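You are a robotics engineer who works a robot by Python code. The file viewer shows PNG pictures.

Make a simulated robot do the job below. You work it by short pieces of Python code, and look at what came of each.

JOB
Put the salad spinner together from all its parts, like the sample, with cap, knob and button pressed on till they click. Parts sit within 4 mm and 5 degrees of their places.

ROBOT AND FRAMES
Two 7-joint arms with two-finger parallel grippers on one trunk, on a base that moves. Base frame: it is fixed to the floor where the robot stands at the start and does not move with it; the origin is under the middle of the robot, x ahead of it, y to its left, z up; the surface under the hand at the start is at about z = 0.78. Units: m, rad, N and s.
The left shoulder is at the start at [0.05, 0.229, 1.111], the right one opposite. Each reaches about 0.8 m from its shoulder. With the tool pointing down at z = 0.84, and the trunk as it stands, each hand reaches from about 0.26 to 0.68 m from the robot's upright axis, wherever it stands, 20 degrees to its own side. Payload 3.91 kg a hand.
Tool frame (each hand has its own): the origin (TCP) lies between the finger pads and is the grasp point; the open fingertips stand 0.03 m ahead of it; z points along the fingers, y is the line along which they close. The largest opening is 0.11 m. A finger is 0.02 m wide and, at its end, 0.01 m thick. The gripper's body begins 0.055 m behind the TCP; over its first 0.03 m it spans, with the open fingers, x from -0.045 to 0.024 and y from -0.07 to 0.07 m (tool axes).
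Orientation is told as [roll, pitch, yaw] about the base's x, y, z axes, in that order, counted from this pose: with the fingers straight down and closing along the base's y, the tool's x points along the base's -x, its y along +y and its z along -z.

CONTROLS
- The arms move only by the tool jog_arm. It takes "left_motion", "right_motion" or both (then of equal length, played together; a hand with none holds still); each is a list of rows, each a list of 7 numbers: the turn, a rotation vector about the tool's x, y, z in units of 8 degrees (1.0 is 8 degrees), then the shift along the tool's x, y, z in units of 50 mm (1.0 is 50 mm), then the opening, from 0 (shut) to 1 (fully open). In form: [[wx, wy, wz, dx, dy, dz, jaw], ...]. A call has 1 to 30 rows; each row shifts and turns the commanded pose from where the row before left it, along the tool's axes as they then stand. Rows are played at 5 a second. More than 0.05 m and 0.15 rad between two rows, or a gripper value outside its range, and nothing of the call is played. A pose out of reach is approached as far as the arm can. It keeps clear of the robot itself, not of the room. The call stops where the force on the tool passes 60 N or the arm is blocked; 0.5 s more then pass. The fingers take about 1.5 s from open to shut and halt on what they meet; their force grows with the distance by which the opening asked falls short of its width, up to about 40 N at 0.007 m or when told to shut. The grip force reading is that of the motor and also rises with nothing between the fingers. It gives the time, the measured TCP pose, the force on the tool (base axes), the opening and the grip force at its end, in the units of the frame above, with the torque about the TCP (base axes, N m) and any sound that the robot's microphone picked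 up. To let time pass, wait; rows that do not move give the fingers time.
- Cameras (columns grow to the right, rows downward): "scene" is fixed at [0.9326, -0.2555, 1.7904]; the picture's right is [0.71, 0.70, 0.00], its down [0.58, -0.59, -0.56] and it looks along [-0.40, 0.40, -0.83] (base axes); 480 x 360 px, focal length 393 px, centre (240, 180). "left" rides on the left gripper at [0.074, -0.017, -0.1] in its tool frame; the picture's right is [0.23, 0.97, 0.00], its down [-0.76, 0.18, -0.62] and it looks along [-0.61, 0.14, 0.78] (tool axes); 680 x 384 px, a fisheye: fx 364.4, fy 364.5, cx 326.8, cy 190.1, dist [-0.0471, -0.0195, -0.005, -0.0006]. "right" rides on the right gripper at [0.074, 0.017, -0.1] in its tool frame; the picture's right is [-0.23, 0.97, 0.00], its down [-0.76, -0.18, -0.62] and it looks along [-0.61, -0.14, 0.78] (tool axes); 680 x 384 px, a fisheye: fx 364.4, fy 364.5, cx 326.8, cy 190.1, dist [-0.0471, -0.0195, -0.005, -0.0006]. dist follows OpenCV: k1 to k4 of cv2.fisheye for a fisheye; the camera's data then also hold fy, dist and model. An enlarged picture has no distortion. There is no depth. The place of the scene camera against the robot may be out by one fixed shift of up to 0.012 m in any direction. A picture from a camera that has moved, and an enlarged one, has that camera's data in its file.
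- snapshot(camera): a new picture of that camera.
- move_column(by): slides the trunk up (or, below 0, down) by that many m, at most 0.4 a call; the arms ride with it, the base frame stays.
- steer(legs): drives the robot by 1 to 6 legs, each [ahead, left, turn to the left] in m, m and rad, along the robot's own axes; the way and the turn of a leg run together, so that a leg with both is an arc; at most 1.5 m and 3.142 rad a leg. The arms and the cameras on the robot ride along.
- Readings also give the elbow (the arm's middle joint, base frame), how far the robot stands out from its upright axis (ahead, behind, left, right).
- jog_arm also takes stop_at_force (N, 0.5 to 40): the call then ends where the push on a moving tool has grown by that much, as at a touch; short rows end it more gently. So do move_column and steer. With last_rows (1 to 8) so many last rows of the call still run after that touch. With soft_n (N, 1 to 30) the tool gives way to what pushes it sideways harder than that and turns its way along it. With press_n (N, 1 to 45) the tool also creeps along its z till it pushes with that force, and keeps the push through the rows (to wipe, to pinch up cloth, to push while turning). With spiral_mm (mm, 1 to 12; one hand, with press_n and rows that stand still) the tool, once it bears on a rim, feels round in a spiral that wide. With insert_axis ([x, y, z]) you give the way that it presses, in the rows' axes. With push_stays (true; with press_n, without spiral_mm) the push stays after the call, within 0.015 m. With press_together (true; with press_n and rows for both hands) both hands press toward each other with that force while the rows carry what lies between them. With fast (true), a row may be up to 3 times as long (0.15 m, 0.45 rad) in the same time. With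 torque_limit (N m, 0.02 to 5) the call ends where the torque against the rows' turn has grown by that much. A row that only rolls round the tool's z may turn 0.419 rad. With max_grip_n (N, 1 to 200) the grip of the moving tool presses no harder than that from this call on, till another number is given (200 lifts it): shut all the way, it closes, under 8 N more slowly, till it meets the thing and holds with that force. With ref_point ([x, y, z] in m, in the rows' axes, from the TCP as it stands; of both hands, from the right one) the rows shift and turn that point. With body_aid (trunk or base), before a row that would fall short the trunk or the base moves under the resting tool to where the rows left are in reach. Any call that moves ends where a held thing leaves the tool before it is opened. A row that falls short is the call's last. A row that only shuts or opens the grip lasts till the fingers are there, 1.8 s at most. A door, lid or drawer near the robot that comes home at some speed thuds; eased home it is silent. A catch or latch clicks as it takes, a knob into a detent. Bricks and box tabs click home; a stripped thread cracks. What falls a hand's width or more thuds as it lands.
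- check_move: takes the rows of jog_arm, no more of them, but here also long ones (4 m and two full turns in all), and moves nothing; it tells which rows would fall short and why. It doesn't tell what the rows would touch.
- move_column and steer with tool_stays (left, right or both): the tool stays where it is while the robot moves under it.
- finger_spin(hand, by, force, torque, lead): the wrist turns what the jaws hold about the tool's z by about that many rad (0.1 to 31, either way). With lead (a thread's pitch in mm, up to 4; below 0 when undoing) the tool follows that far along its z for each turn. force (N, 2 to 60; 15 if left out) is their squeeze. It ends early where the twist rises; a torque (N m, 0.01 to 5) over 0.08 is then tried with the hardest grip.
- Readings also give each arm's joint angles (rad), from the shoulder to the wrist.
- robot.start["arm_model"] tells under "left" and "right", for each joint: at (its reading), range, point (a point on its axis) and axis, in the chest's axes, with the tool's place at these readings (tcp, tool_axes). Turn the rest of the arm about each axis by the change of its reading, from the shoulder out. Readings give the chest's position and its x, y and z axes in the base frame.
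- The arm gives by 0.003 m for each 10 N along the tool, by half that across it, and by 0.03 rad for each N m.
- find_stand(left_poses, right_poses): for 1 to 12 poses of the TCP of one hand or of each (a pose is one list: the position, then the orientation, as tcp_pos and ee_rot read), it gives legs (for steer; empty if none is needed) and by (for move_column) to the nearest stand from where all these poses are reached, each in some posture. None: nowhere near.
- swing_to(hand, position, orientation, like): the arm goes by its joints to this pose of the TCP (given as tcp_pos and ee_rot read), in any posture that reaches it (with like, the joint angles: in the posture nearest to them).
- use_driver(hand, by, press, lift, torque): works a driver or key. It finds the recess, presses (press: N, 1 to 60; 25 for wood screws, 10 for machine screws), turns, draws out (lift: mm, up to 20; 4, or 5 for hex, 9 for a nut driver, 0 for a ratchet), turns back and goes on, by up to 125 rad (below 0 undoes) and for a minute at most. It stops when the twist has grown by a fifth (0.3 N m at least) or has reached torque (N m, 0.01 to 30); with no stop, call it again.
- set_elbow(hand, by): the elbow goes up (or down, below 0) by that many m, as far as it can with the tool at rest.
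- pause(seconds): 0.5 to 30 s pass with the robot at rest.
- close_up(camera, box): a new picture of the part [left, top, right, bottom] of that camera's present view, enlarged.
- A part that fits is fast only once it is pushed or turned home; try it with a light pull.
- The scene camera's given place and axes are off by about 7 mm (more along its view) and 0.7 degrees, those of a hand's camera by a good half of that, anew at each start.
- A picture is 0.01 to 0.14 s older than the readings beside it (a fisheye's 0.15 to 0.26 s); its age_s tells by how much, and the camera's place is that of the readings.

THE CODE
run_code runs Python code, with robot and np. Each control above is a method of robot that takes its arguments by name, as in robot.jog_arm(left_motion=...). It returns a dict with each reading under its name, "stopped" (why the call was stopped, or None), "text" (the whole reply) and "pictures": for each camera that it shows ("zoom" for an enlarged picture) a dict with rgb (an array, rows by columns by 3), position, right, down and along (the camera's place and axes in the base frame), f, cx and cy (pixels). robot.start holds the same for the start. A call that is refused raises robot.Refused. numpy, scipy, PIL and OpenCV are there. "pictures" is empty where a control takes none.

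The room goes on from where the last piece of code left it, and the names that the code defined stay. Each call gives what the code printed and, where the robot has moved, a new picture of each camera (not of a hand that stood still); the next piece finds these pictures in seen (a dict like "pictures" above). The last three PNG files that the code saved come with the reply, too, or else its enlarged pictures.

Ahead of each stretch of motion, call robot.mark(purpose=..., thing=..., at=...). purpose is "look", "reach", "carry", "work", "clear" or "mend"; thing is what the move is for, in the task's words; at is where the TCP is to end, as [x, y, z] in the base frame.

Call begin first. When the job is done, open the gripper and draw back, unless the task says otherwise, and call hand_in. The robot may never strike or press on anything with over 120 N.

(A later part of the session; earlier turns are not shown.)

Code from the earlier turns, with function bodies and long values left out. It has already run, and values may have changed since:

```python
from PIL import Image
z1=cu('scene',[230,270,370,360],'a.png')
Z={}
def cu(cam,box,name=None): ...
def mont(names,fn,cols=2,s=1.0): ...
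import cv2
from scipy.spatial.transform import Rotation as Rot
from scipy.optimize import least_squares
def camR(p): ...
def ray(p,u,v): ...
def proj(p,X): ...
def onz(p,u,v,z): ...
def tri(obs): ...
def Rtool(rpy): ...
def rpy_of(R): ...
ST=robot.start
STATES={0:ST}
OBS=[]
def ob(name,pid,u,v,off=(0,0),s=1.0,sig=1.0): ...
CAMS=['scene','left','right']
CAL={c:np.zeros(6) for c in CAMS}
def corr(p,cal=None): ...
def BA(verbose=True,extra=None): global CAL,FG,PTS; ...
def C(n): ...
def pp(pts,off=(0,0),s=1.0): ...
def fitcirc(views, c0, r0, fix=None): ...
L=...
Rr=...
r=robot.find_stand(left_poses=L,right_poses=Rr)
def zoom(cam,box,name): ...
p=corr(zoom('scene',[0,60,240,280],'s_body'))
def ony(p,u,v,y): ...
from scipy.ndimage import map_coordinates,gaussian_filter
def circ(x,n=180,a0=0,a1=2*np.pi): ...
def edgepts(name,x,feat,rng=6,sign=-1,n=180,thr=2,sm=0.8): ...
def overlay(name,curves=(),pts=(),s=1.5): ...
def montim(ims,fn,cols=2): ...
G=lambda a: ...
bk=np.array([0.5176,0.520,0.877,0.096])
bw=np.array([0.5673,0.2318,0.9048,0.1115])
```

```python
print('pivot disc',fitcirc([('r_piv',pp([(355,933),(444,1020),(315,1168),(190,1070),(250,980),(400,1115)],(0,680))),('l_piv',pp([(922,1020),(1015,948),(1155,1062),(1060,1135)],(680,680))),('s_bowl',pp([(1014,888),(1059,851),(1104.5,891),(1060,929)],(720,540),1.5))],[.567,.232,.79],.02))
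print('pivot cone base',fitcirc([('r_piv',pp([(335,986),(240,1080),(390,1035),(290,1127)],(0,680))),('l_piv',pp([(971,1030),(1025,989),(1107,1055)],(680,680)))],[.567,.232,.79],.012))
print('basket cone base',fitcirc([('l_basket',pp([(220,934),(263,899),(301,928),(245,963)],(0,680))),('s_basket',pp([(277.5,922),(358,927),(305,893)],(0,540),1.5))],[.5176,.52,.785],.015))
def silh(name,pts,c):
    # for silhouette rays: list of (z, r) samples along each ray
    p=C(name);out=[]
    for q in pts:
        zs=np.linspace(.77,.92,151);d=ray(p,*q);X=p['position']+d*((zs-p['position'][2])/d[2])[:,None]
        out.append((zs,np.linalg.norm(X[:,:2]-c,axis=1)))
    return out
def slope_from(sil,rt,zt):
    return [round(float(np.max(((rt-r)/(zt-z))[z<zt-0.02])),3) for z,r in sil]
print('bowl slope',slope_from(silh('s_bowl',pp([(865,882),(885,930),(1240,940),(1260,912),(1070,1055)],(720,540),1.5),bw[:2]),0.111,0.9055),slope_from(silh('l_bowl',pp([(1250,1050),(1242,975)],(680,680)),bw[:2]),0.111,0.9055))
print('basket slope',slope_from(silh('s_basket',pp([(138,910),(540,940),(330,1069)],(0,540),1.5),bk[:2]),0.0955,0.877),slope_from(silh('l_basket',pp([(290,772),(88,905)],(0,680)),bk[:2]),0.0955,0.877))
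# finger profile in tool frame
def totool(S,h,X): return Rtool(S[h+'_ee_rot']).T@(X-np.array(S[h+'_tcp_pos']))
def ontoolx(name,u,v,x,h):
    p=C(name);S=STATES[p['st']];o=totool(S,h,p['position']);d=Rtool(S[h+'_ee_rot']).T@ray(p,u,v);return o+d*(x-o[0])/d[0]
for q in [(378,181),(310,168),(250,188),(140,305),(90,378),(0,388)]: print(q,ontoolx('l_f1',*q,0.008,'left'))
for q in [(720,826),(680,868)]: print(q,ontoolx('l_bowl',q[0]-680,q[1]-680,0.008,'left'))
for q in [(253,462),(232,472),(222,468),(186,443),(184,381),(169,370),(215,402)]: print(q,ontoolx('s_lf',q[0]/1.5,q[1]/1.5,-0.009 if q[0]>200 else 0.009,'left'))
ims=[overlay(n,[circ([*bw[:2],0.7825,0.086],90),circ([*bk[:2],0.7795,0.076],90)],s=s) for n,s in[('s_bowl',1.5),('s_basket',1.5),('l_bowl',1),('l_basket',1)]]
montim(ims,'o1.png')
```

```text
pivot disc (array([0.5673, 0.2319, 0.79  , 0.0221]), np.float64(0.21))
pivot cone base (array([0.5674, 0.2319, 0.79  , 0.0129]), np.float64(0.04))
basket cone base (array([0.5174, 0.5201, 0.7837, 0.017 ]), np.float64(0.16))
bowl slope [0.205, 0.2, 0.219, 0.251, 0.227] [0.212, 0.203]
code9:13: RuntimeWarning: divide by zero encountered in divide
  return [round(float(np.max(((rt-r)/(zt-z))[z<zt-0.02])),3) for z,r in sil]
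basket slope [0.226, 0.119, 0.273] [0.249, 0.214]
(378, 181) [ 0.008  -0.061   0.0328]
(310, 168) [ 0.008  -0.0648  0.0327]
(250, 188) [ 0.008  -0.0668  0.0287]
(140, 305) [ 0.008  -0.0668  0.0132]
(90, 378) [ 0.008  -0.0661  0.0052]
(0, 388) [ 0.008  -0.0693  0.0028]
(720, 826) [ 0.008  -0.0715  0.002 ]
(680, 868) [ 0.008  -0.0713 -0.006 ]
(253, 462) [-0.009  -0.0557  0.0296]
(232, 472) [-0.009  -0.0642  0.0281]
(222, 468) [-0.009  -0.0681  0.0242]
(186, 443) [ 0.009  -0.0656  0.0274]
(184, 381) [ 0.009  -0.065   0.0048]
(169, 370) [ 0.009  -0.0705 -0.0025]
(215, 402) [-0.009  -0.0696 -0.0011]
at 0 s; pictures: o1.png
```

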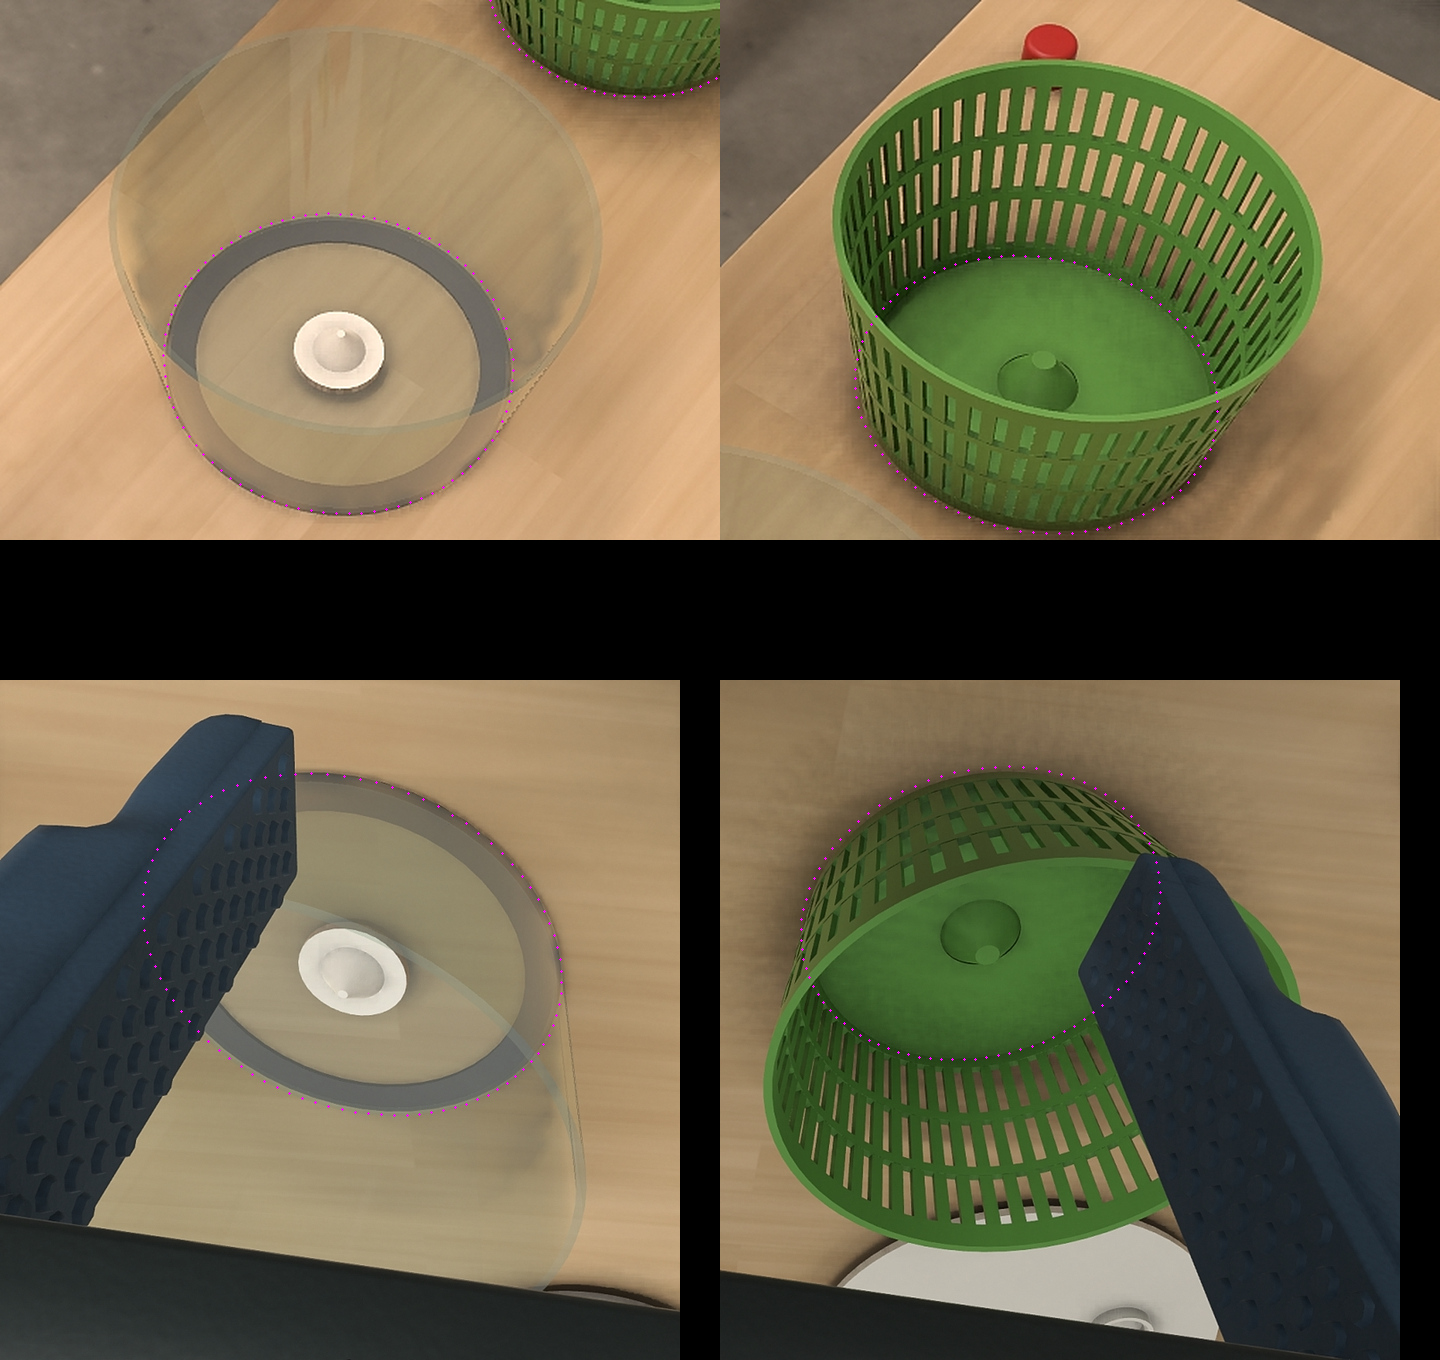

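```python
AM=ST['arm_model']
def fk(h,q):
    m=AM[h];R=np.eye(3);t=np.zeros(3);pts=[]
    for i in range(7):
        a=np.array(m['axis'][i]);a/=np.linalg.norm(a);c=np.array(m['point'][i])
        pts.append(R@c+t)
        Ri=Rot.from_rotvec(a*(q[i]-m['at'][i])).as_matrix()
        t=t+R@(c-Ri@c);R=R@Ri
    return R@np.array(m['tcp'])+t,R@np.array(m['tool_axes']).T,pts
def ik(h,p,R,q0,stand):
    Rb=Rot.from_euler('z',stand[2]).as_matrix();o=np.array([stand[0],stand[1],stand[3]])
    pl=Rb.T@(np.array(p)-o);Rl=Rb.T@R;rg=np.array(AM[h]['range'])
    def res(q):
        a,b,_=fk(h,q);return np.r_[(a-pl)*100,Rot.from_matrix(b.T@Rl).as_rotvec()*30,(q-q0)*0.05]
    s=least_squares(res,np.clip(q0,rg[:,0]+.06,rg[:,1]-.06),bounds=(rg[:,0]+.05,rg[:,1]-.05))
    return s.x,np.linalg.norm(s.fun[:6]),Rb@fk(h,s.x)[2][3]+o
stand=[0.205,0.19,-0.22,1.11]
q=np.array(ST['left_joint angles'])
for n,p_,rpy in [('basket',[.518,.615,.893],[-.216,0,0]),('basket in',[.567,.323,.91],[-.216,0,0]),('plate',[.85,.362,.822],[0,0,-.3]),('plate on',[.567,.232,.925],[0,0,-.5]),('lid',[.81,.593,.823],[0,0,.55]),('lid on',[.574,.178,.942],[0,0,.12]),('button',[.402,.67,.82],[0,0,.5]),('button on',[.56,.292,.95],[0,0,0])]:
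    q,e,el=ik('left',p_,Rtool(rpy),q,stand);print(n,q.round(2),round(e,3),el.round(2))
q=np.array(ST['right_joint angles'])
for n,p_,rpy in [('hover',[.5275,-.15,.95],[0,0,0]),('pinion',[.5275,-.15,.812],[0,0,0]),('pinion on',[.567,.232,.942],[0,0,1.3]),('gear',[.68,.016,.812],[0,0,.5]),('gear on',[.574,.178,.942],[0,0,1.4]),('cap',[.474,-.052,.812],[0,0,0]),('cap on',[.574,.178,.95],[0,0,.5]),('knob',[.579,-.079,.825],[0,0,0])]:
    q,e,el=ik('right',p_,Rtool(rpy),q,stand);print(n,q.round(2),round(e,3),el.round(2))
sc=corr(dict(ST['pictures']['scene'],cam='scene'))
a=onz(sc,264,108,0);print('other bench leg',a,ony(sc,272,2,a[1]))
print(Rtool([-.216,0,0])[:,2])
print(robot.check_move(left_motion=[[0,0,1,-1,0,0,1]]*3)['text'])
```

```text
basket [-0.75  0.86  1.08  2.12  1.45 -1.94  0.21] 0.0 [0.24 0.67 0.97]
basket in [-1.1   1.98  0.99  2.37  1.64 -1.13  1.35] 0.0 [0.49 0.65 1.16]
plate [-1.1   2.52  0.5   1.41  2.18 -0.85  0.29] 6.677 [0.57 0.52 1.21]
plate on [-1.1   2.52  1.09  2.2   1.78 -1.2   1.16] 0.014 [0.57 0.51 1.22]
lid [-1.1   2.45  0.    1.12  2.75 -0.85  0.4 ] 1.08 [0.56 0.55 1.2 ]
lid on [-1.1   2.52  1.17  2.15  1.83 -1.21  1.75] 3.972 [0.57 0.51 1.22]
button [-1.1   0.48  1.16  2.24  1.14 -1.69  0.35] 0.0 [0.11 0.61 0.98]
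button on [ 1.14  0.83 -0.98  2.32  1.53 -1.96  1.61] 0.001 [0.55 0.57 1.03]
hover [ 1.5   1.11 -1.38  2.09 -1.54  1.69 -2.38] 0.0 [ 0.3  -0.34  1.1 ]
pinion [ 1.25  1.08 -1.55  2.02 -1.83  1.4  -2.4 ] 0.0 [ 0.3  -0.34  1.06]
pinion on [ 1.58 -0.09 -1.51  1.6  -1.57  1.63 -2.95] 0.594 [ 0.51 -0.06  1.11]
gear [ 1.37  0.35 -1.63  1.4  -1.74  1.42 -2.79] 0.0 [ 0.47 -0.19  1.05]
gear on [ 1.61  0.07 -1.54  1.8  -1.57  1.6  -2.95] 3.516 [ 0.51 -0.11  1.12]
cap [ 1.28  0.93 -1.68  2.28 -1.93  1.43 -1.97] 0.0 [ 0.34 -0.32  1.05]
cap on [ 1.55  0.07 -1.46  1.7  -1.58  1.68 -2.23] 0.0 [ 0.51 -0.11  1.11]
knob [ 1.34  0.8  -1.59  1.89 -1.79  1.45 -2.25] 0.0 [ 0.38 -0.3   1.06]
other bench leg [-0.1888  1.0801  0.    ] [-0.184   1.0801  0.7084]
[ 0.     -0.2143 -0.9768]
every row is in reach
at 0 s; pictures: scene
```

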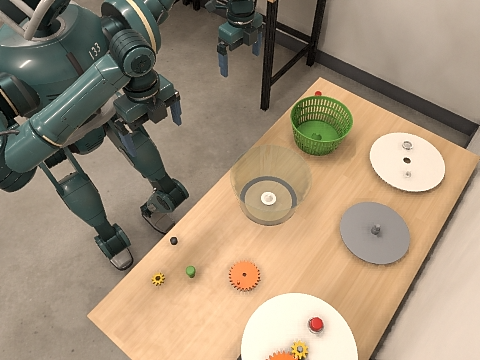

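```python
CUR=ST
def upd(r):
    global CUR
    CUR=dict(CUR);CUR.update({k:v for k,v in r.items() if k!='pictures'});STATES[max(STATES)+1]=CUR
    return r
robot.mark(purpose='reach',thing='basket',at=[0.55,0.608,0.893])
r=upd(robot.steer(legs=[[0.218,0.232,-0.08]]));print(r['text'])
```

```text
t: 2.7
left_tcp_pos: [0.5837, 0.5479, 1.0995]
left_ee_rot: [0.0, -0.002, -0.079]
left_wrist_force: [-0.4, -0.4, 0.8]
left_torque: [0.02, 0.0, 0.02]
left_finger_gap: 0.1102
left_grip_force: 0.2
left_joint angles: [-0.017, 2.039, 0.367, 2.035, 2.143, -1.641, 0.576]
left_elbow: [0.3374, 0.7169, 1.2587]
right_tcp_pos: [0.6415, 0.1976, 1.157]
right_ee_rot: [0.001, -0.002, -0.079]
right_wrist_force: [-0.1, -0.4, 1.3]
right_torque: [-0.01, -0.02, 0.01]
right_finger_gap: 0.11
right_grip_force: 0.1
right_joint angles: [1.888, 0.131, -1.211, 1.379, -1.311, 2.011, -1.777]
right_elbow: [0.5478, -0.053, 1.2143]
trunk travel left (down, up): [-0.331, 0.172]
robot x, y, heading: [0.2242, 0.2212, -0.08]
stands out: [0.461, 0.295, 0.575, 0.318]
chest position: [0.2266, 0.2216, 1.112]
chest axes: [[0.9969, -0.0793, 0.0003], [0.0793, 0.9969, 0.0006], [-0.0004, -0.0005, 1.0]]
at 3 s; pictures: scene, right, left
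```

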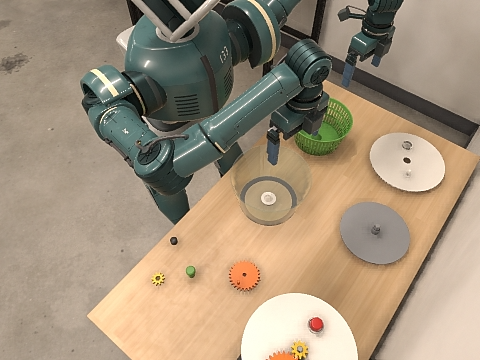

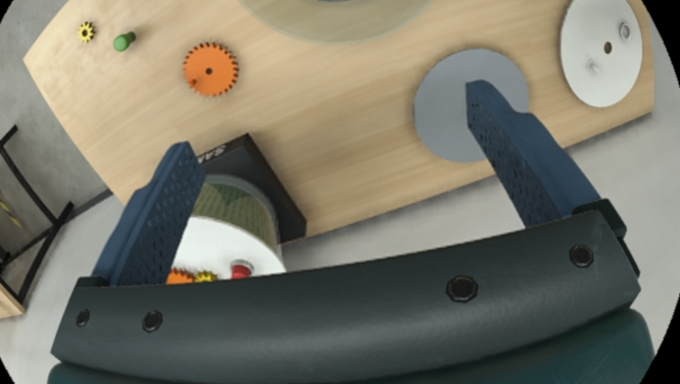

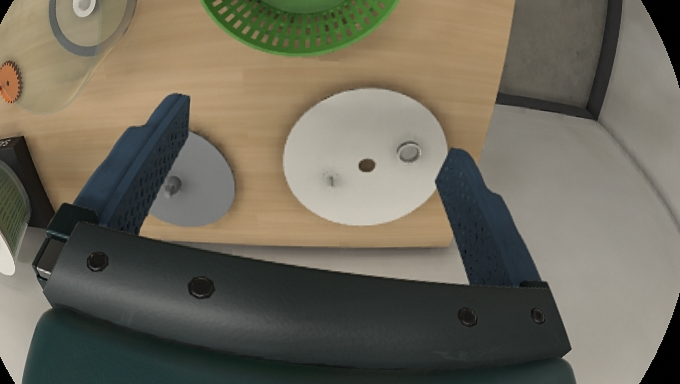

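```python
zoom('left',[310,115,430,215],'l1_lid')
zoom('left',[140,130,250,240],'l1_plate')
zoom('right',[150,160,310,300],'r1_samp')
zoom('right',[570,10,650,90],'r1_lid')
mont(['l1_lid','l1_plate','r1_samp','r1_lid'],'a.png',2,1.0)
zoom('right',[70,5,145,70],'r1_small')
zoom('right',[175,35,247,105],'r1_gear')
zoom('left',[55,0,115,30],'l1_piv')
zoom('left',[150,160,200,210],'l1_hub')
mont(['r1_small','r1_gear','l1_piv','l1_hub'],'b.png',2,1.0)
zoom('scene',[330,40,400,95],'s1_lf')
zoom('scene',[255,120,325,172],'s1_rf')
mont(['s1_lf','s1_rf'],'c.png',2,1.5)
```

```text
at 3 s; pictures: a.png, b.png, c.png
```

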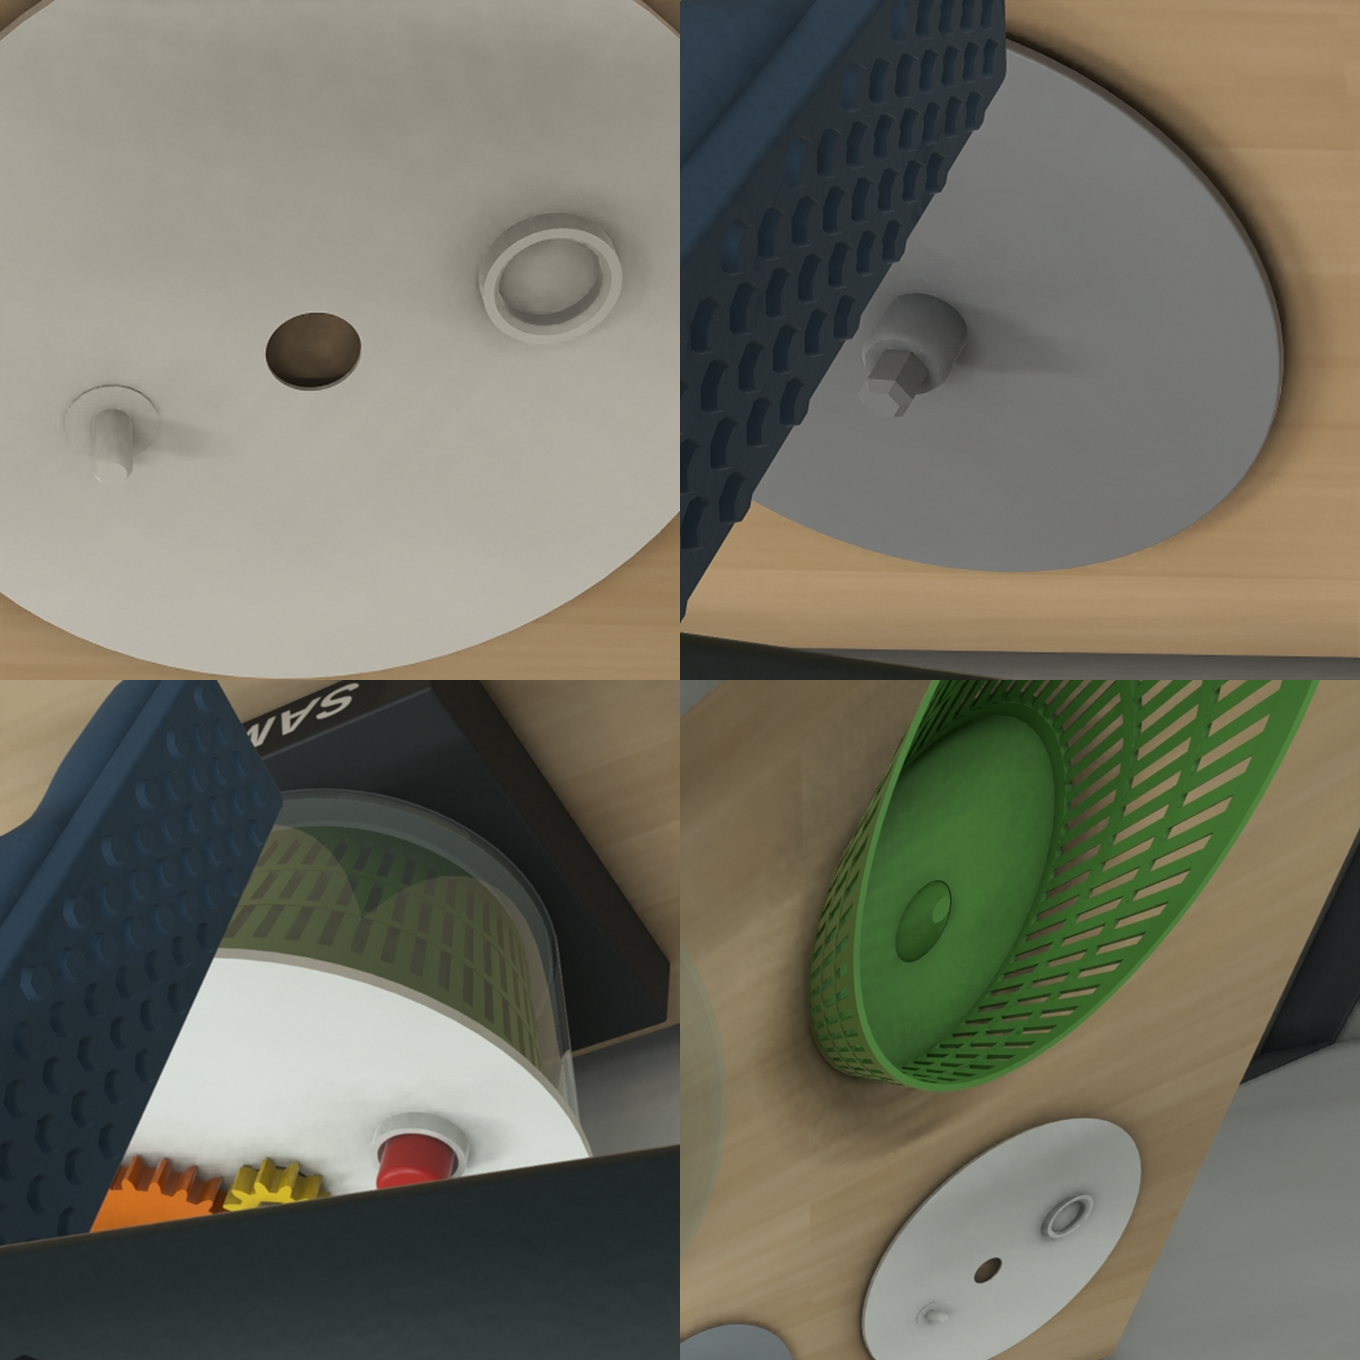

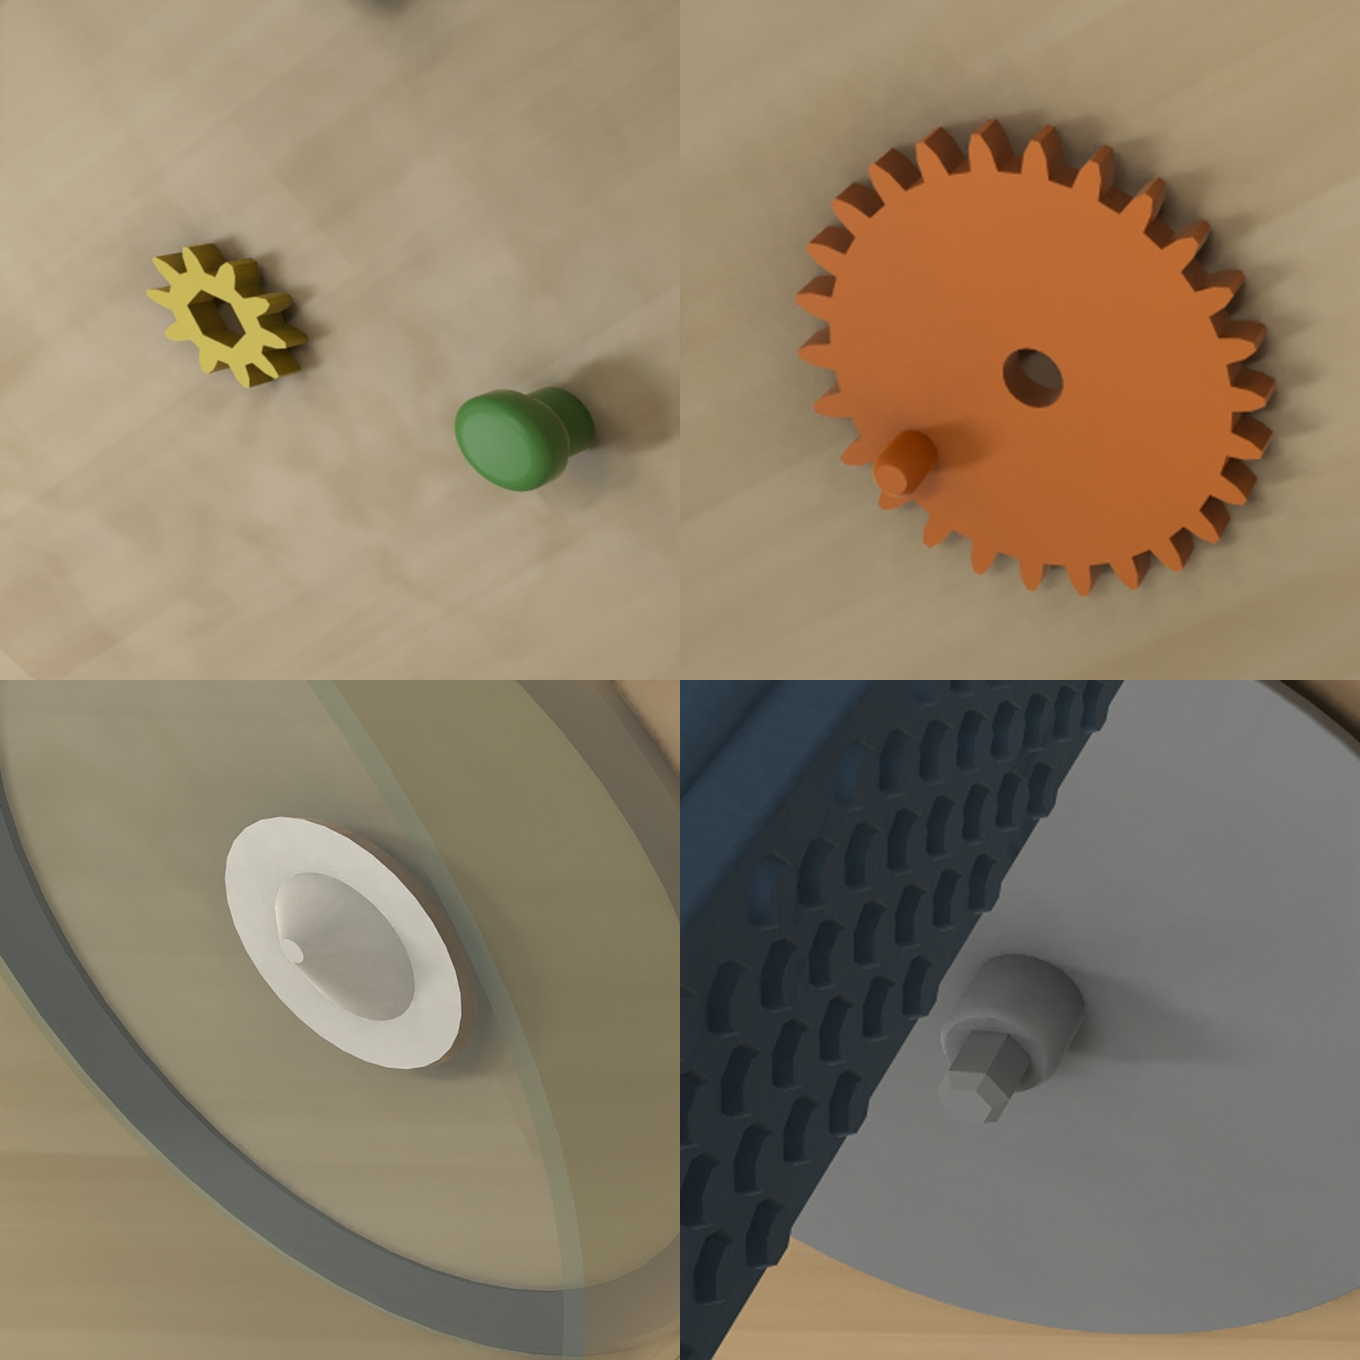

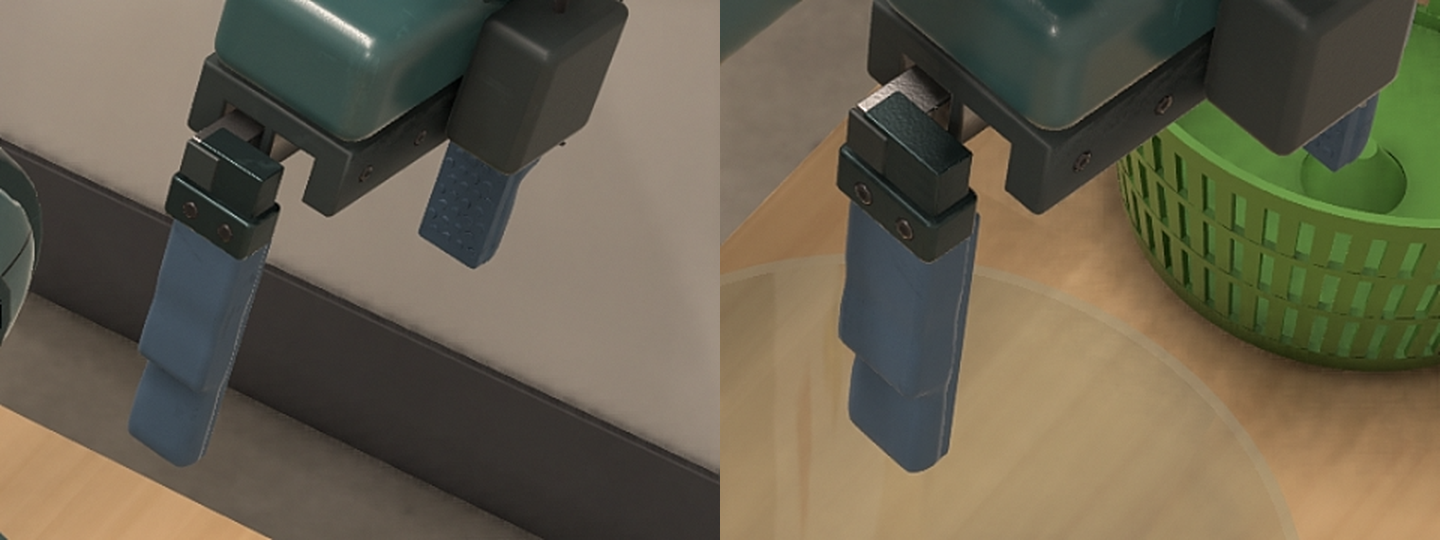

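```python
ob('l1_lid','lhole',313.5,351.5);ob('l1_lid','lring',553,285.5);ob('l1_lid','lpost',112,474)
ob('l1_hub','hex',971,1104,(680,680),sig=1.5);ob('s_plate2','hex',1104,190,(720,0),1.5)
ob('r1_lid','lhole',987.5,1270.5,(680,680),sig=.7);ob('r1_lid','lring',1070,1216,(680,680));ob('r1_lid','bcone',940.5,910,(680,680))
ob('r1_small','pinion',217,320);ob('r1_small','knob',496,446,sig=2)
ob('r1_gear','gear',1033,378,(680,0));ob('r1_gear','pin',892.5,479,(680,0))
ob('l1_piv','piv',291.5,951,(0,680))
ob('s1_lf',('F','left',1,1),419,235,s=1.5);ob('s1_lf',('F','left',-1,1),473,269,s=1.5);ob('s1_lf',('F','left',-1,-1),203,456,s=1.5)
ob('s1_rf',('F','right',-1,-1),948,453,(720,0),1.5);ob('s1_rf',('F','right',-1,1),1335,173,(720,0),1.5)
NOISE={}
def pose(st,h,noise=None):
    S=STATES[st];n=(NOISE if noise is None else noise).get((st,h),np.zeros(6))
    return np.array(S[h+'_tcp_pos'])+n[:3],Rot.from_rotvec(n[3:]).as_matrix()@Rtool(S[h+'_ee_rot'])
def corr(p,cal=None,noise=None):
    c=(cal or CAL)[p['cam']];R=camR(p);pos=p['position']
    if p['cam']!='scene':
        n=(NOISE if noise is None else noise).get((p['st'],p['cam']))
        if n is not None:
            t=np.array(STATES[p['st']][p['cam']+'_tcp_pos']);D=Rot.from_rotvec(n[3:]).as_matrix()
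            pos=t+n[:3]+D@(pos-t);R=R@D.T
    R2=Rot.from_rotvec(c[3:]).as_matrix().T@R
    q=dict(p);q['position']=pos+R.T@c[:3];q['right'],q['down'],q['along']=R2
    return q
def BA(thr=1.5,show=None):
    global CAL,PTS,FG,NOISE
    ids=sorted({o[1] for o in OBS if isinstance(o[1],str)})
    X0=[tri([(corr(Z[o[0]]),o[2],o[3]) for o in OBS if o[1]==i])[0] for i in ids]
    ns=sorted({(Z[o[0]]['st'],Z[o[0]]['cam']) for o in OBS if Z[o[0]]['cam']!='scene'}|{(Z[o[0]]['st'],o[1][1]) for o in OBS if not isinstance(o[1],str)})
    k0=22+3*len(ids)
    x0=np.r_[np.concatenate([CAL[c] for c in CAMS]),FG,np.ravel(X0),np.concatenate([NOISE.get(n,np.zeros(6)) for n in ns])]
    def un(x): return {c:x[6*i:6*i+6] for i,c in enumerate(CAMS)},{i:x[22+3*k:25+3*k] for k,i in enumerate(ids)},{n:x[k0+6*k:k0+6*k+6] for k,n in enumerate(ns)}
    def res(x,sh=False):
        cal,P,N=un(x);w,dg,tz,zt=x[18:22];r=[];cache={}
        for n,pid,u,v,sig in OBS:
            if n not in cache: cache[n]=corr(Z[n],cal,N)
            p=cache[n]
            if isinstance(pid,str): X=P[pid]; sg=sig
            else:
                h=pid[1];t,R=pose(p['st'],h,N)
                X=t+R@np.array([pid[2]*w,pid[3]*(STATES[p['st']][h+'_finger_gap']/2+dg),tz])
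                sg=np.hypot(sig,0.0002*p['f']/np.linalg.norm(X-p['position']))
            e=proj(p,X)[0]-[u,v]
            if sh and np.abs(e/sg).max()>thr: print(n,pid,e.round(1))
            r+=list(e/sg)
        r+=list(cal['scene'][:3]/[.008,.008,.012])+list(cal['scene'][3:]/0.009)
        for c in ['left','right']: r+=list(cal[c][:3]/[.003,.003,.007])+list(cal[c][3:]/0.006)
        r+=[(w-0.01)/0.002,dg/0.001,(tz-0.03)/0.002,(zt-0.78)/0.005]
        for i in ids:
            if i[0]=='T': r.append((P[i][2]-zt)/0.0002)
            if i in('c1','c2'): r.append((P[i][2]-zt+0.001)/0.001)
        for n in ns: r+=list(N[n][:3]/0.0004)+list(N[n][3:]/0.001)
        return np.array(r)
    s=least_squares(res,x0,x_scale=0.001,loss='soft_l1',max_nfev=12)
    CAL,PTS,NOISE=un(s.x);FG=s.x[18:22];res(s.x,True)
    print(round(s.cost,1),CAL,FG)
    for i in (show or ids): print(i,PTS[i])
    print({n:(NOISE[n]*1000).round(1) for n in ns[-4:]})
BA()
print('sample button',tri([(C('s_samp'),435/1.5,(683-540)/1.5),(C('r1_samp'),413,1190-680)]), onz(C('s_samp'),253/1.5,(960-540)/1.5,0.962))
```

```text
l1_hub hex [0.8 2.4]
l1_piv piv [3.6 0.6]
s1_lf ('F', 'left', -1, 1) [1.7 0. ]
s1_lf ('F', 'left', -1, -1) [2.2 0.2]
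32.7 {'scene': array([ 0.0036,  0.003 ,  0.0113, -0.0063, -0.0034,  0.0003]), 'left': array([-0.0014, -0.0004, -0.0002, -0.0034,  0.0096,  0.0056]), 'right': array([ 0.0002,  0.0008,  0.0104, -0.0007, -0.003 , -0.0004])} [0.0097 0.001  0.0291 0.7795]
T1 [ 0.5538 -0.3115  0.7795]
T2 [ 0.5118 -0.3166  0.7795]
bcone [0.5176 0.5191 0.7992]
button [0.402  0.6691 0.7996]
c1 [ 0.4735 -0.3345  0.7782]
c2 [0.3429 0.7601 0.7787]
cap [ 0.4735 -0.0516  0.7928]
gear [0.6793 0.016  0.7895]
hex [0.8488 0.3613 0.8236]
knob [ 0.5785 -0.0792  0.8154]
lhole [0.7806 0.6381 0.7913]
lpost [0.8091 0.5908 0.8136]
lring [0.7491 0.6898 0.7972]
pin [ 0.6847 -0.0113  0.8036]
pinion [ 0.5272 -0.1495  0.7897]
piv [0.5667 0.2313 0.8061]
{(0, 'left'): array([-0.3, -0.7,  0.3, -0.7,  0.4, -1.2]), (0, 'right'): array([-0.3, -0.1,  0.5, -0.2,  0.2, -0.7]), (1, 'left'): array([ 0.3,  0.2, -0.6,  1.3, -1.6,  2.2]), (1, 'right'): array([ 0.9, -0. , -0.4,  0.4, -0.2,  0.6])}
sample button (array([ 0.8981, -0.0019,  0.9681]), [0.00024691773522579987, 0.0002469177352257936]) [ 0.9051 -0.0608  0.962 ]
at 3 s; pictures: none, as the robot has not moved
```

```python
from scipy.spatial.transform import Slerp
def now(h): return np.array(CUR[h+'_tcp_pos'],float),Rtool(CUR[h+'_ee_rot'])
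U=np.radians(8)
def torows(p,R,seq):
    rows=[]
    for p2,R2,j in seq:
        p2=np.array(p2,float)
        rows.append([float(v) for v in np.r_[Rot.from_matrix(R.T@R2).as_rotvec()/U,R.T@(p2-p)/0.05,np.clip(j/0.11,0,1)]]);p,R=p2,R2
    return rows
def Rz(a): return Rot.from_euler('z',a).as_matrix()
def curve(P,blend):
    P=[np.array(x,float) for x in P];out=[P[0]]
    bl=blend if np.ndim(blend) else [blend]*(len(P)-2)
    for i in range(1,len(P)-1):
        a,b=P[i-1]-P[i],P[i+1]-P[i];la,lb=np.linalg.norm(a),np.linalg.norm(b)
        A=P[i]+a/la*min(bl[i-1],la*(1 if i==1 else .5));B=P[i]+b/lb*min(bl[i-1],lb*(1 if i==len(P)-2 else .5))
        for t in np.linspace(0,1,20): out.append((1-t)**2*A+2*t*(1-t)*P[i]+t*t*B)
    out.append(P[-1]);out=np.array(out);s=np.r_[0,np.cumsum(np.linalg.norm(np.diff(out,axis=0),axis=1)+1e-9)]
    return out,s
def sm(t): t=np.clip(t,0,1);return t*t*(3-2*t)
def plan(h,way,R2=None,jaw=None,n=None,blend=0.05,v=0.13,rspan=(0,1),jspan=(0,0.01),start=None):
    p,R=start or now(h);R2=R if R2 is None else R2
    pts,s=curve([p]+list(way),blend);w=Rot.from_matrix(R.T@R2).as_rotvec()
    if n is None: n=int(min(30,max(3,np.ceil(s[-1]/v*5),np.ceil(np.linalg.norm(w)*1.5/0.135/(rspan[1]-rspan[0])))))
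    j0=JAW[h];j1=j0 if jaw is None else jaw;seq=[]
    for k in range(1,n+1):
        t=k/n;u=(0.75*sm(t)+0.25*t)*s[-1]
        seq.append((np.array([np.interp(u,s,pts[:,i]) for i in range(3)]),R@Rot.from_rotvec(w*sm((t-rspan[0])/(rspan[1]-rspan[0]))).as_matrix(),j0+(j1-j0)*np.clip((t-jspan[0])/(jspan[1]-jspan[0]),0,1)))
    return torows(p,R,seq)
JAW={'left':0.11,'right':0.11}
def jog(left=None,right=None,quiet=False,**kw):
    a={}
    if left is not None: a['left_motion']=left
    if right is not None: a['right_motion']=right
    r=upd(robot.jog_arm(**a,**kw))
    for h,m in(('left',left),('right',right)):
        if m is not None: JAW[h]=m[-1][6]*0.11
    skip=['chest axes','stands out','trunk travel','robot x']+[h+'_' for h,m in(('left',left),('right',right)) if m is None]
    print(' | '.join(l for l in r['text'].split('\n') if not any(l.startswith(s) for s in skip)))
    return r
BK=PTS['bcone'][:2].copy();BW=PTS['piv'][:2].copy()
phi=np.radians(70);er=np.array([np.cos(phi),np.sin(phi),0]);tilt=np.arctan(0.22)
Rb=Rz(phi-np.pi/2)@Rtool([-tilt,0,0])
rim=np.r_[BK,0.8775]+er*0.0939
gb=rim-Rb[:,2]*(0.0295-0.014)
print(gb,rpy_of(Rb))
d=np.r_[BW-BK,0];up=np.array([0,0,1.])
seq=[(gb-Rb[:,2]*.06,Rb,.04),(gb,Rb,.04),(gb+up*.15,Rb,0),(gb+d+up*.15,Rb,0),(gb+d+up*.015,Rb,0),(gb+d+up*.08,Rb,0),([.849,.361,.92],Rtool([0,0,-.3]),.05),([.849,.361,.822],Rtool([0,0,-.3]),.05),([.83,.361,.98],Rtool([0,0,-.3]),.05),([.567,.231,.98],Rtool([0,0,-.3]),.05),([.567,.231,.925],Rtool([0,0,-.3]),.05),([.567,.231,.98],Rtool([0,0,-.3]),.05),([.809,.591,.92],Rtool([0,0,.54]),.05),([.809,.591,.823],Rtool([0,0,.54]),.05),([.809,.591,.99],Rtool([0,0,.54]),.05),([.573,.177,.99],Rtool([0,0,.12]),.05),([.573,.177,.942],Rtool([0,0,.12]),.05),([.573,.177,.99],Rtool([0,0,.12]),.05),([.5,.45,.99],Rtool([0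,0,.4]),.05),([.402,.669,.9],Rtool([0,0,.6]),.05),([.402,.669,.82],Rtool([0,0,.6]),.05)]
print(robot.check_move(left_motion=torows(*now('left'),seq))['text'])
```

```text
[0.5508 0.6105 0.8926] [-0.2166  0.     -0.3491]
left hand would fall short: row 7, 8, 9, 10, 11, 12, 13, 14, 16, 17, 18, 19, 20, 21 (row 7: joint 1, 2 at its end (1 is at the shoulder); short by 0.111 m and 0.087 rad; another posture of the arm reaches the last pose; with body_aid the robot looks for a place from which the rows are in reach)
at 3 s; pictures: scene
```

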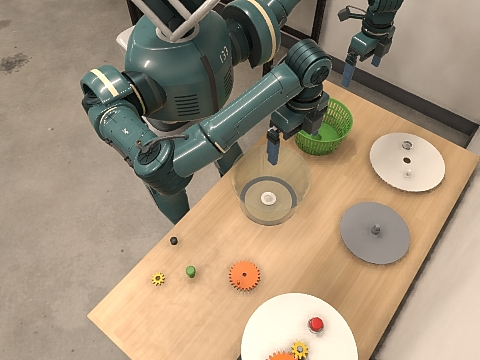

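```python
def standnow(): return [*CUR['chest position'][:2],CUR['robot x, y, heading'][2],CUR['chest position'][2]]
def fkw(h,q):
    s=standnow();a,b,pts=fk(h,q);o=np.array([s[0],s[1],s[3]]);return Rz(s[2])@a+o,Rz(s[2])@b,[Rz(s[2])@x+o for x in pts]
pre=gb-Rb[:,2]*0.075
q0=np.array(CUR['left_joint angles'])
print(fkw('left',q0)[0],now('left')[0])
for seed in [[0,1.3,.4,2,1.5,-1.8,.5],[0.3,1.2,0.2,2,1.5,-1.9,.5],[0.5,1.0,0,2,1.5,-1.9,.5]]:
    q,e,el=ik('left',pre,Rb,np.array(seed),standnow());print(q.round(2),round(e,3),el)
    print(np.array([np.r_[fkw('left',q0+(q-q0)*t)[0],rpy_of(fkw('left',q0+(q-q0)*t)[1])] for t in np.linspace(0,1,6)]))
```

```text
[0.5842 0.5475 1.0997] [0.5837 0.5479 1.0995]
[-0.37  1.28  0.71  2.04  1.7  -1.96  0.12] 0.0 [0.3054 0.7469 1.0362]
[[ 0.5842  0.5475  1.0997 -0.0004  0.0002 -0.0812]
 [ 0.5864  0.5593  1.0771 -0.0447  0.0082 -0.1841]
 [ 0.5859  0.5732  1.0525 -0.0898  0.0061 -0.2621]
 [ 0.5816  0.5893  1.0258 -0.1335 -0.     -0.3147]
 [ 0.5722  0.607   0.9968 -0.1756 -0.0039 -0.343 ]
 [ 0.5564  0.6256  0.9659 -0.2165  0.     -0.3491]]
[-0.37  1.28  0.71  2.04  1.7  -1.96  0.12] 0.0 [0.3054 0.7469 1.0362]
[[ 0.5842  0.5475  1.0997 -0.0004  0.0002 -0.0812]
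 [ 0.5864  0.5593  1.0771 -0.0447  0.0082 -0.1841]
 [ 0.5859  0.5732  1.0525 -0.0898  0.0061 -0.2621]
 [ 0.5816  0.5893  1.0258 -0.1335 -0.     -0.3147]
 [ 0.5722  0.607   0.9968 -0.1756 -0.0039 -0.343 ]
 [ 0.5564  0.6256  0.9659 -0.2166  0.     -0.3491]]
[-0.37  1.28  0.71  2.04  1.7  -1.96  0.12] 0.0 [0.3054 0.7469 1.0362]
[[ 0.5842  0.5475  1.0997 -0.0004  0.0002 -0.0812]
 [ 0.5864  0.5593  1.0771 -0.0447  0.0082 -0.1841]
 [ 0.5859  0.5732  1.0525 -0.0898  0.0061 -0.2621]
 [ 0.5816  0.5893  1.0258 -0.1335 -0.     -0.3147]
 [ 0.5722  0.607   0.9968 -0.1756 -0.0039 -0.343 ]
 [ 0.5564  0.6256  0.9659 -0.2166  0.     -0.3491]]
at 3 s; pictures: none, as the robot has not moved
```

```python
pre=gb-Rb[:,2]*0.06
q,e,el=ik('left',pre,Rb,np.array([0,1.2,.4,2,1.5,-1.8,.5]),standnow());print(q,e,el)
robot.mark(purpose='reach',thing='basket',at=list(map(float,gb)))
r=upd(robot.swing_to(hand='left',position=list(map(float,pre)),orientation=list(map(float,rpy_of(Rb))),like=list(map(float,q))));print(r['text'])
print(robot.check_move(left_motion=torows(*now('left'),seq[1:]))['text'])
p=robot.snapshot(camera='left')
```

```text
[-0.341   1.2395  0.6572  2.0552  1.651  -1.9571  0.1124] 0.00017903242927430374 [0.3036 0.7433 1.0226]
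t: 4.7
left_tcp_pos: [0.5551, 0.6234, 0.9507]
left_ee_rot: [-0.218, -0.004, -0.349]
left_wrist_force: [-0.7, 0.1, -0.6]
left_torque: [0.02, 0.02, 0.02]
left_finger_gap: 0.1102
left_grip_force: 0.1
left_joint angles: [-0.377, 1.251, 0.681, 2.059, 1.662, -1.937, 0.113]
left_elbow: [0.3013, 0.7443, 1.0259]
right_tcp_pos: [0.6421, 0.1988, 1.1561]
right_ee_rot: [0.001, -0.002, -0.079]
right_wrist_force: [-0.4, -0.1, -0.3]
right_torque: [0.03, -0.01, 0.05]
right_finger_gap: 0.11
right_grip_force: 0.2
right_joint angles: [1.888, 0.131, -1.211, 1.381, -1.311, 2.009, -1.777]
right_elbow: [0.5478, -0.053, 1.2143]
trunk travel left (down, up): [-0.331, 0.172]
robot x, y, heading: [0.2245, 0.2215, -0.08]
stands out: [0.461, 0.295, 0.59, 0.318]
chest position: [0.2271, 0.2212, 1.1112]
chest axes: [[0.9969, -0.0793, 0.0], [0.0793, 0.9969, 0.0], [0.0, 0.0, 1.0]]
left hand would fall short: row 6, 7, 8, 9, 10, 11, 12, 13, 15, 16, 17, 18, 19, 20 (row 6: joint 1, 2 at its end (1 is at the shoulder); short by 0.113 m and 0.087 rad; another posture of the arm reaches the last pose; with body_aid the robot looks for a place from which the rows are in reach)
at 5 s; pictures: scene, left
```

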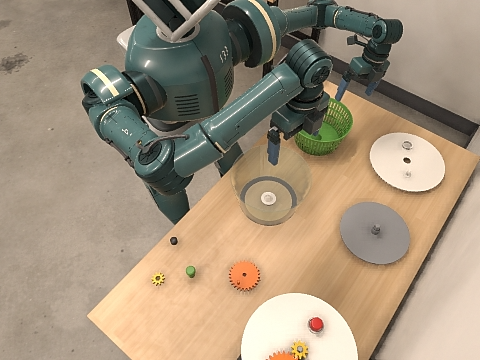

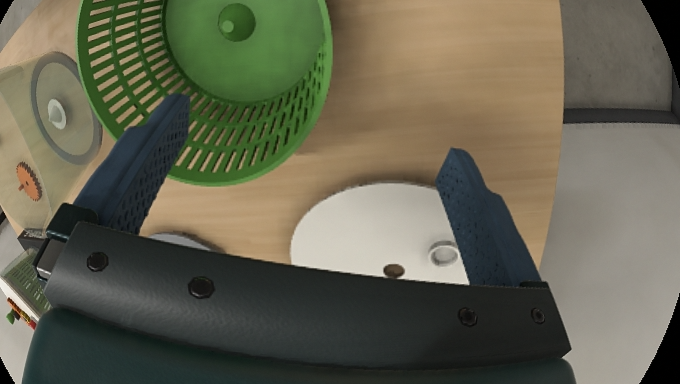

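```python
zoom('left',[0,285,50,335],'l2_samp');zoom('left',[205,0,265,55],'l2_cone');zoom('left',[30,90,85,140],'l2_piv');zoom('left',[370,215,470,295],'l2_lid')
mont(['l2_samp','l2_cone','l2_piv','l2_lid'],'a.png',2,1.0)
def dense(way,R,blend,n,j=0):
    pts,s=curve(way,blend);return [(np.array([np.interp(u,s,pts[:,i]) for i in range(3)]),R,j) for u in np.linspace(0,s[-1],n+1)[1:]]
for dx in [0.0,0.05,0.09]:
    way=[gb,gb+[0,0,.03],gb+[0.012+dx,-0.06,.15],gb+d+up*.15,gb+d+up*.015]
    s2=[(gb,Rb,.04)]+dense(way,Rb,0.03,10)+seq[5:]
    print(dx,robot.check_move(left_motion=torows(*now('left'),s2))['text'])
print(robot.check_move(left_motion=torows(*now('left'),[seq[1]]+seq[4:]))['text'])
```

```text
0.0 left hand would fall short: row 13, 14, 15, 16, 17, 18, 19, 20, 22, 23, 24, 25, 26, 27 (row 13: joint 1, 2 at its end (1 is at the shoulder); short by 0.113 m and 0.087 rad; another posture of the arm reaches the last pose; with body_aid the robot looks for a place from which the rows are in reach)
0.05 left hand would fall short: row 13, 14, 15, 16, 17, 18, 19, 20, 22, 23, 24, 25, 26, 27 (row 13: joint 1, 2 at its end (1 is at the shoulder); short by 0.113 m and 0.087 rad; another posture of the arm reaches the last pose; with body_aid the robot looks for a place from which the rows are in reach)
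0.09 left hand would fall short: row 13, 14, 15, 16, 17, 18, 19, 20, 22, 23, 24, 25, 26, 27 (row 13: joint 1, 2 at its end (1 is at the shoulder); short by 0.114 m and 0.087 rad; another posture of the arm reaches the last pose; with body_aid the robot looks for a place from which the rows are in reach)
left hand would fall short: row 4, 5, 6, 7, 8, 9, 10, 11, 13, 14, 15, 16, 17, 18 (row 4: joint 1, 2 at its end (1 is at the shoulder); short by 0.113 m and 0.087 rad; another posture of the arm reaches the last pose; with body_aid the robot looks for a place from which the rows are in reach)
at 5 s; pictures: scene, a.png
```

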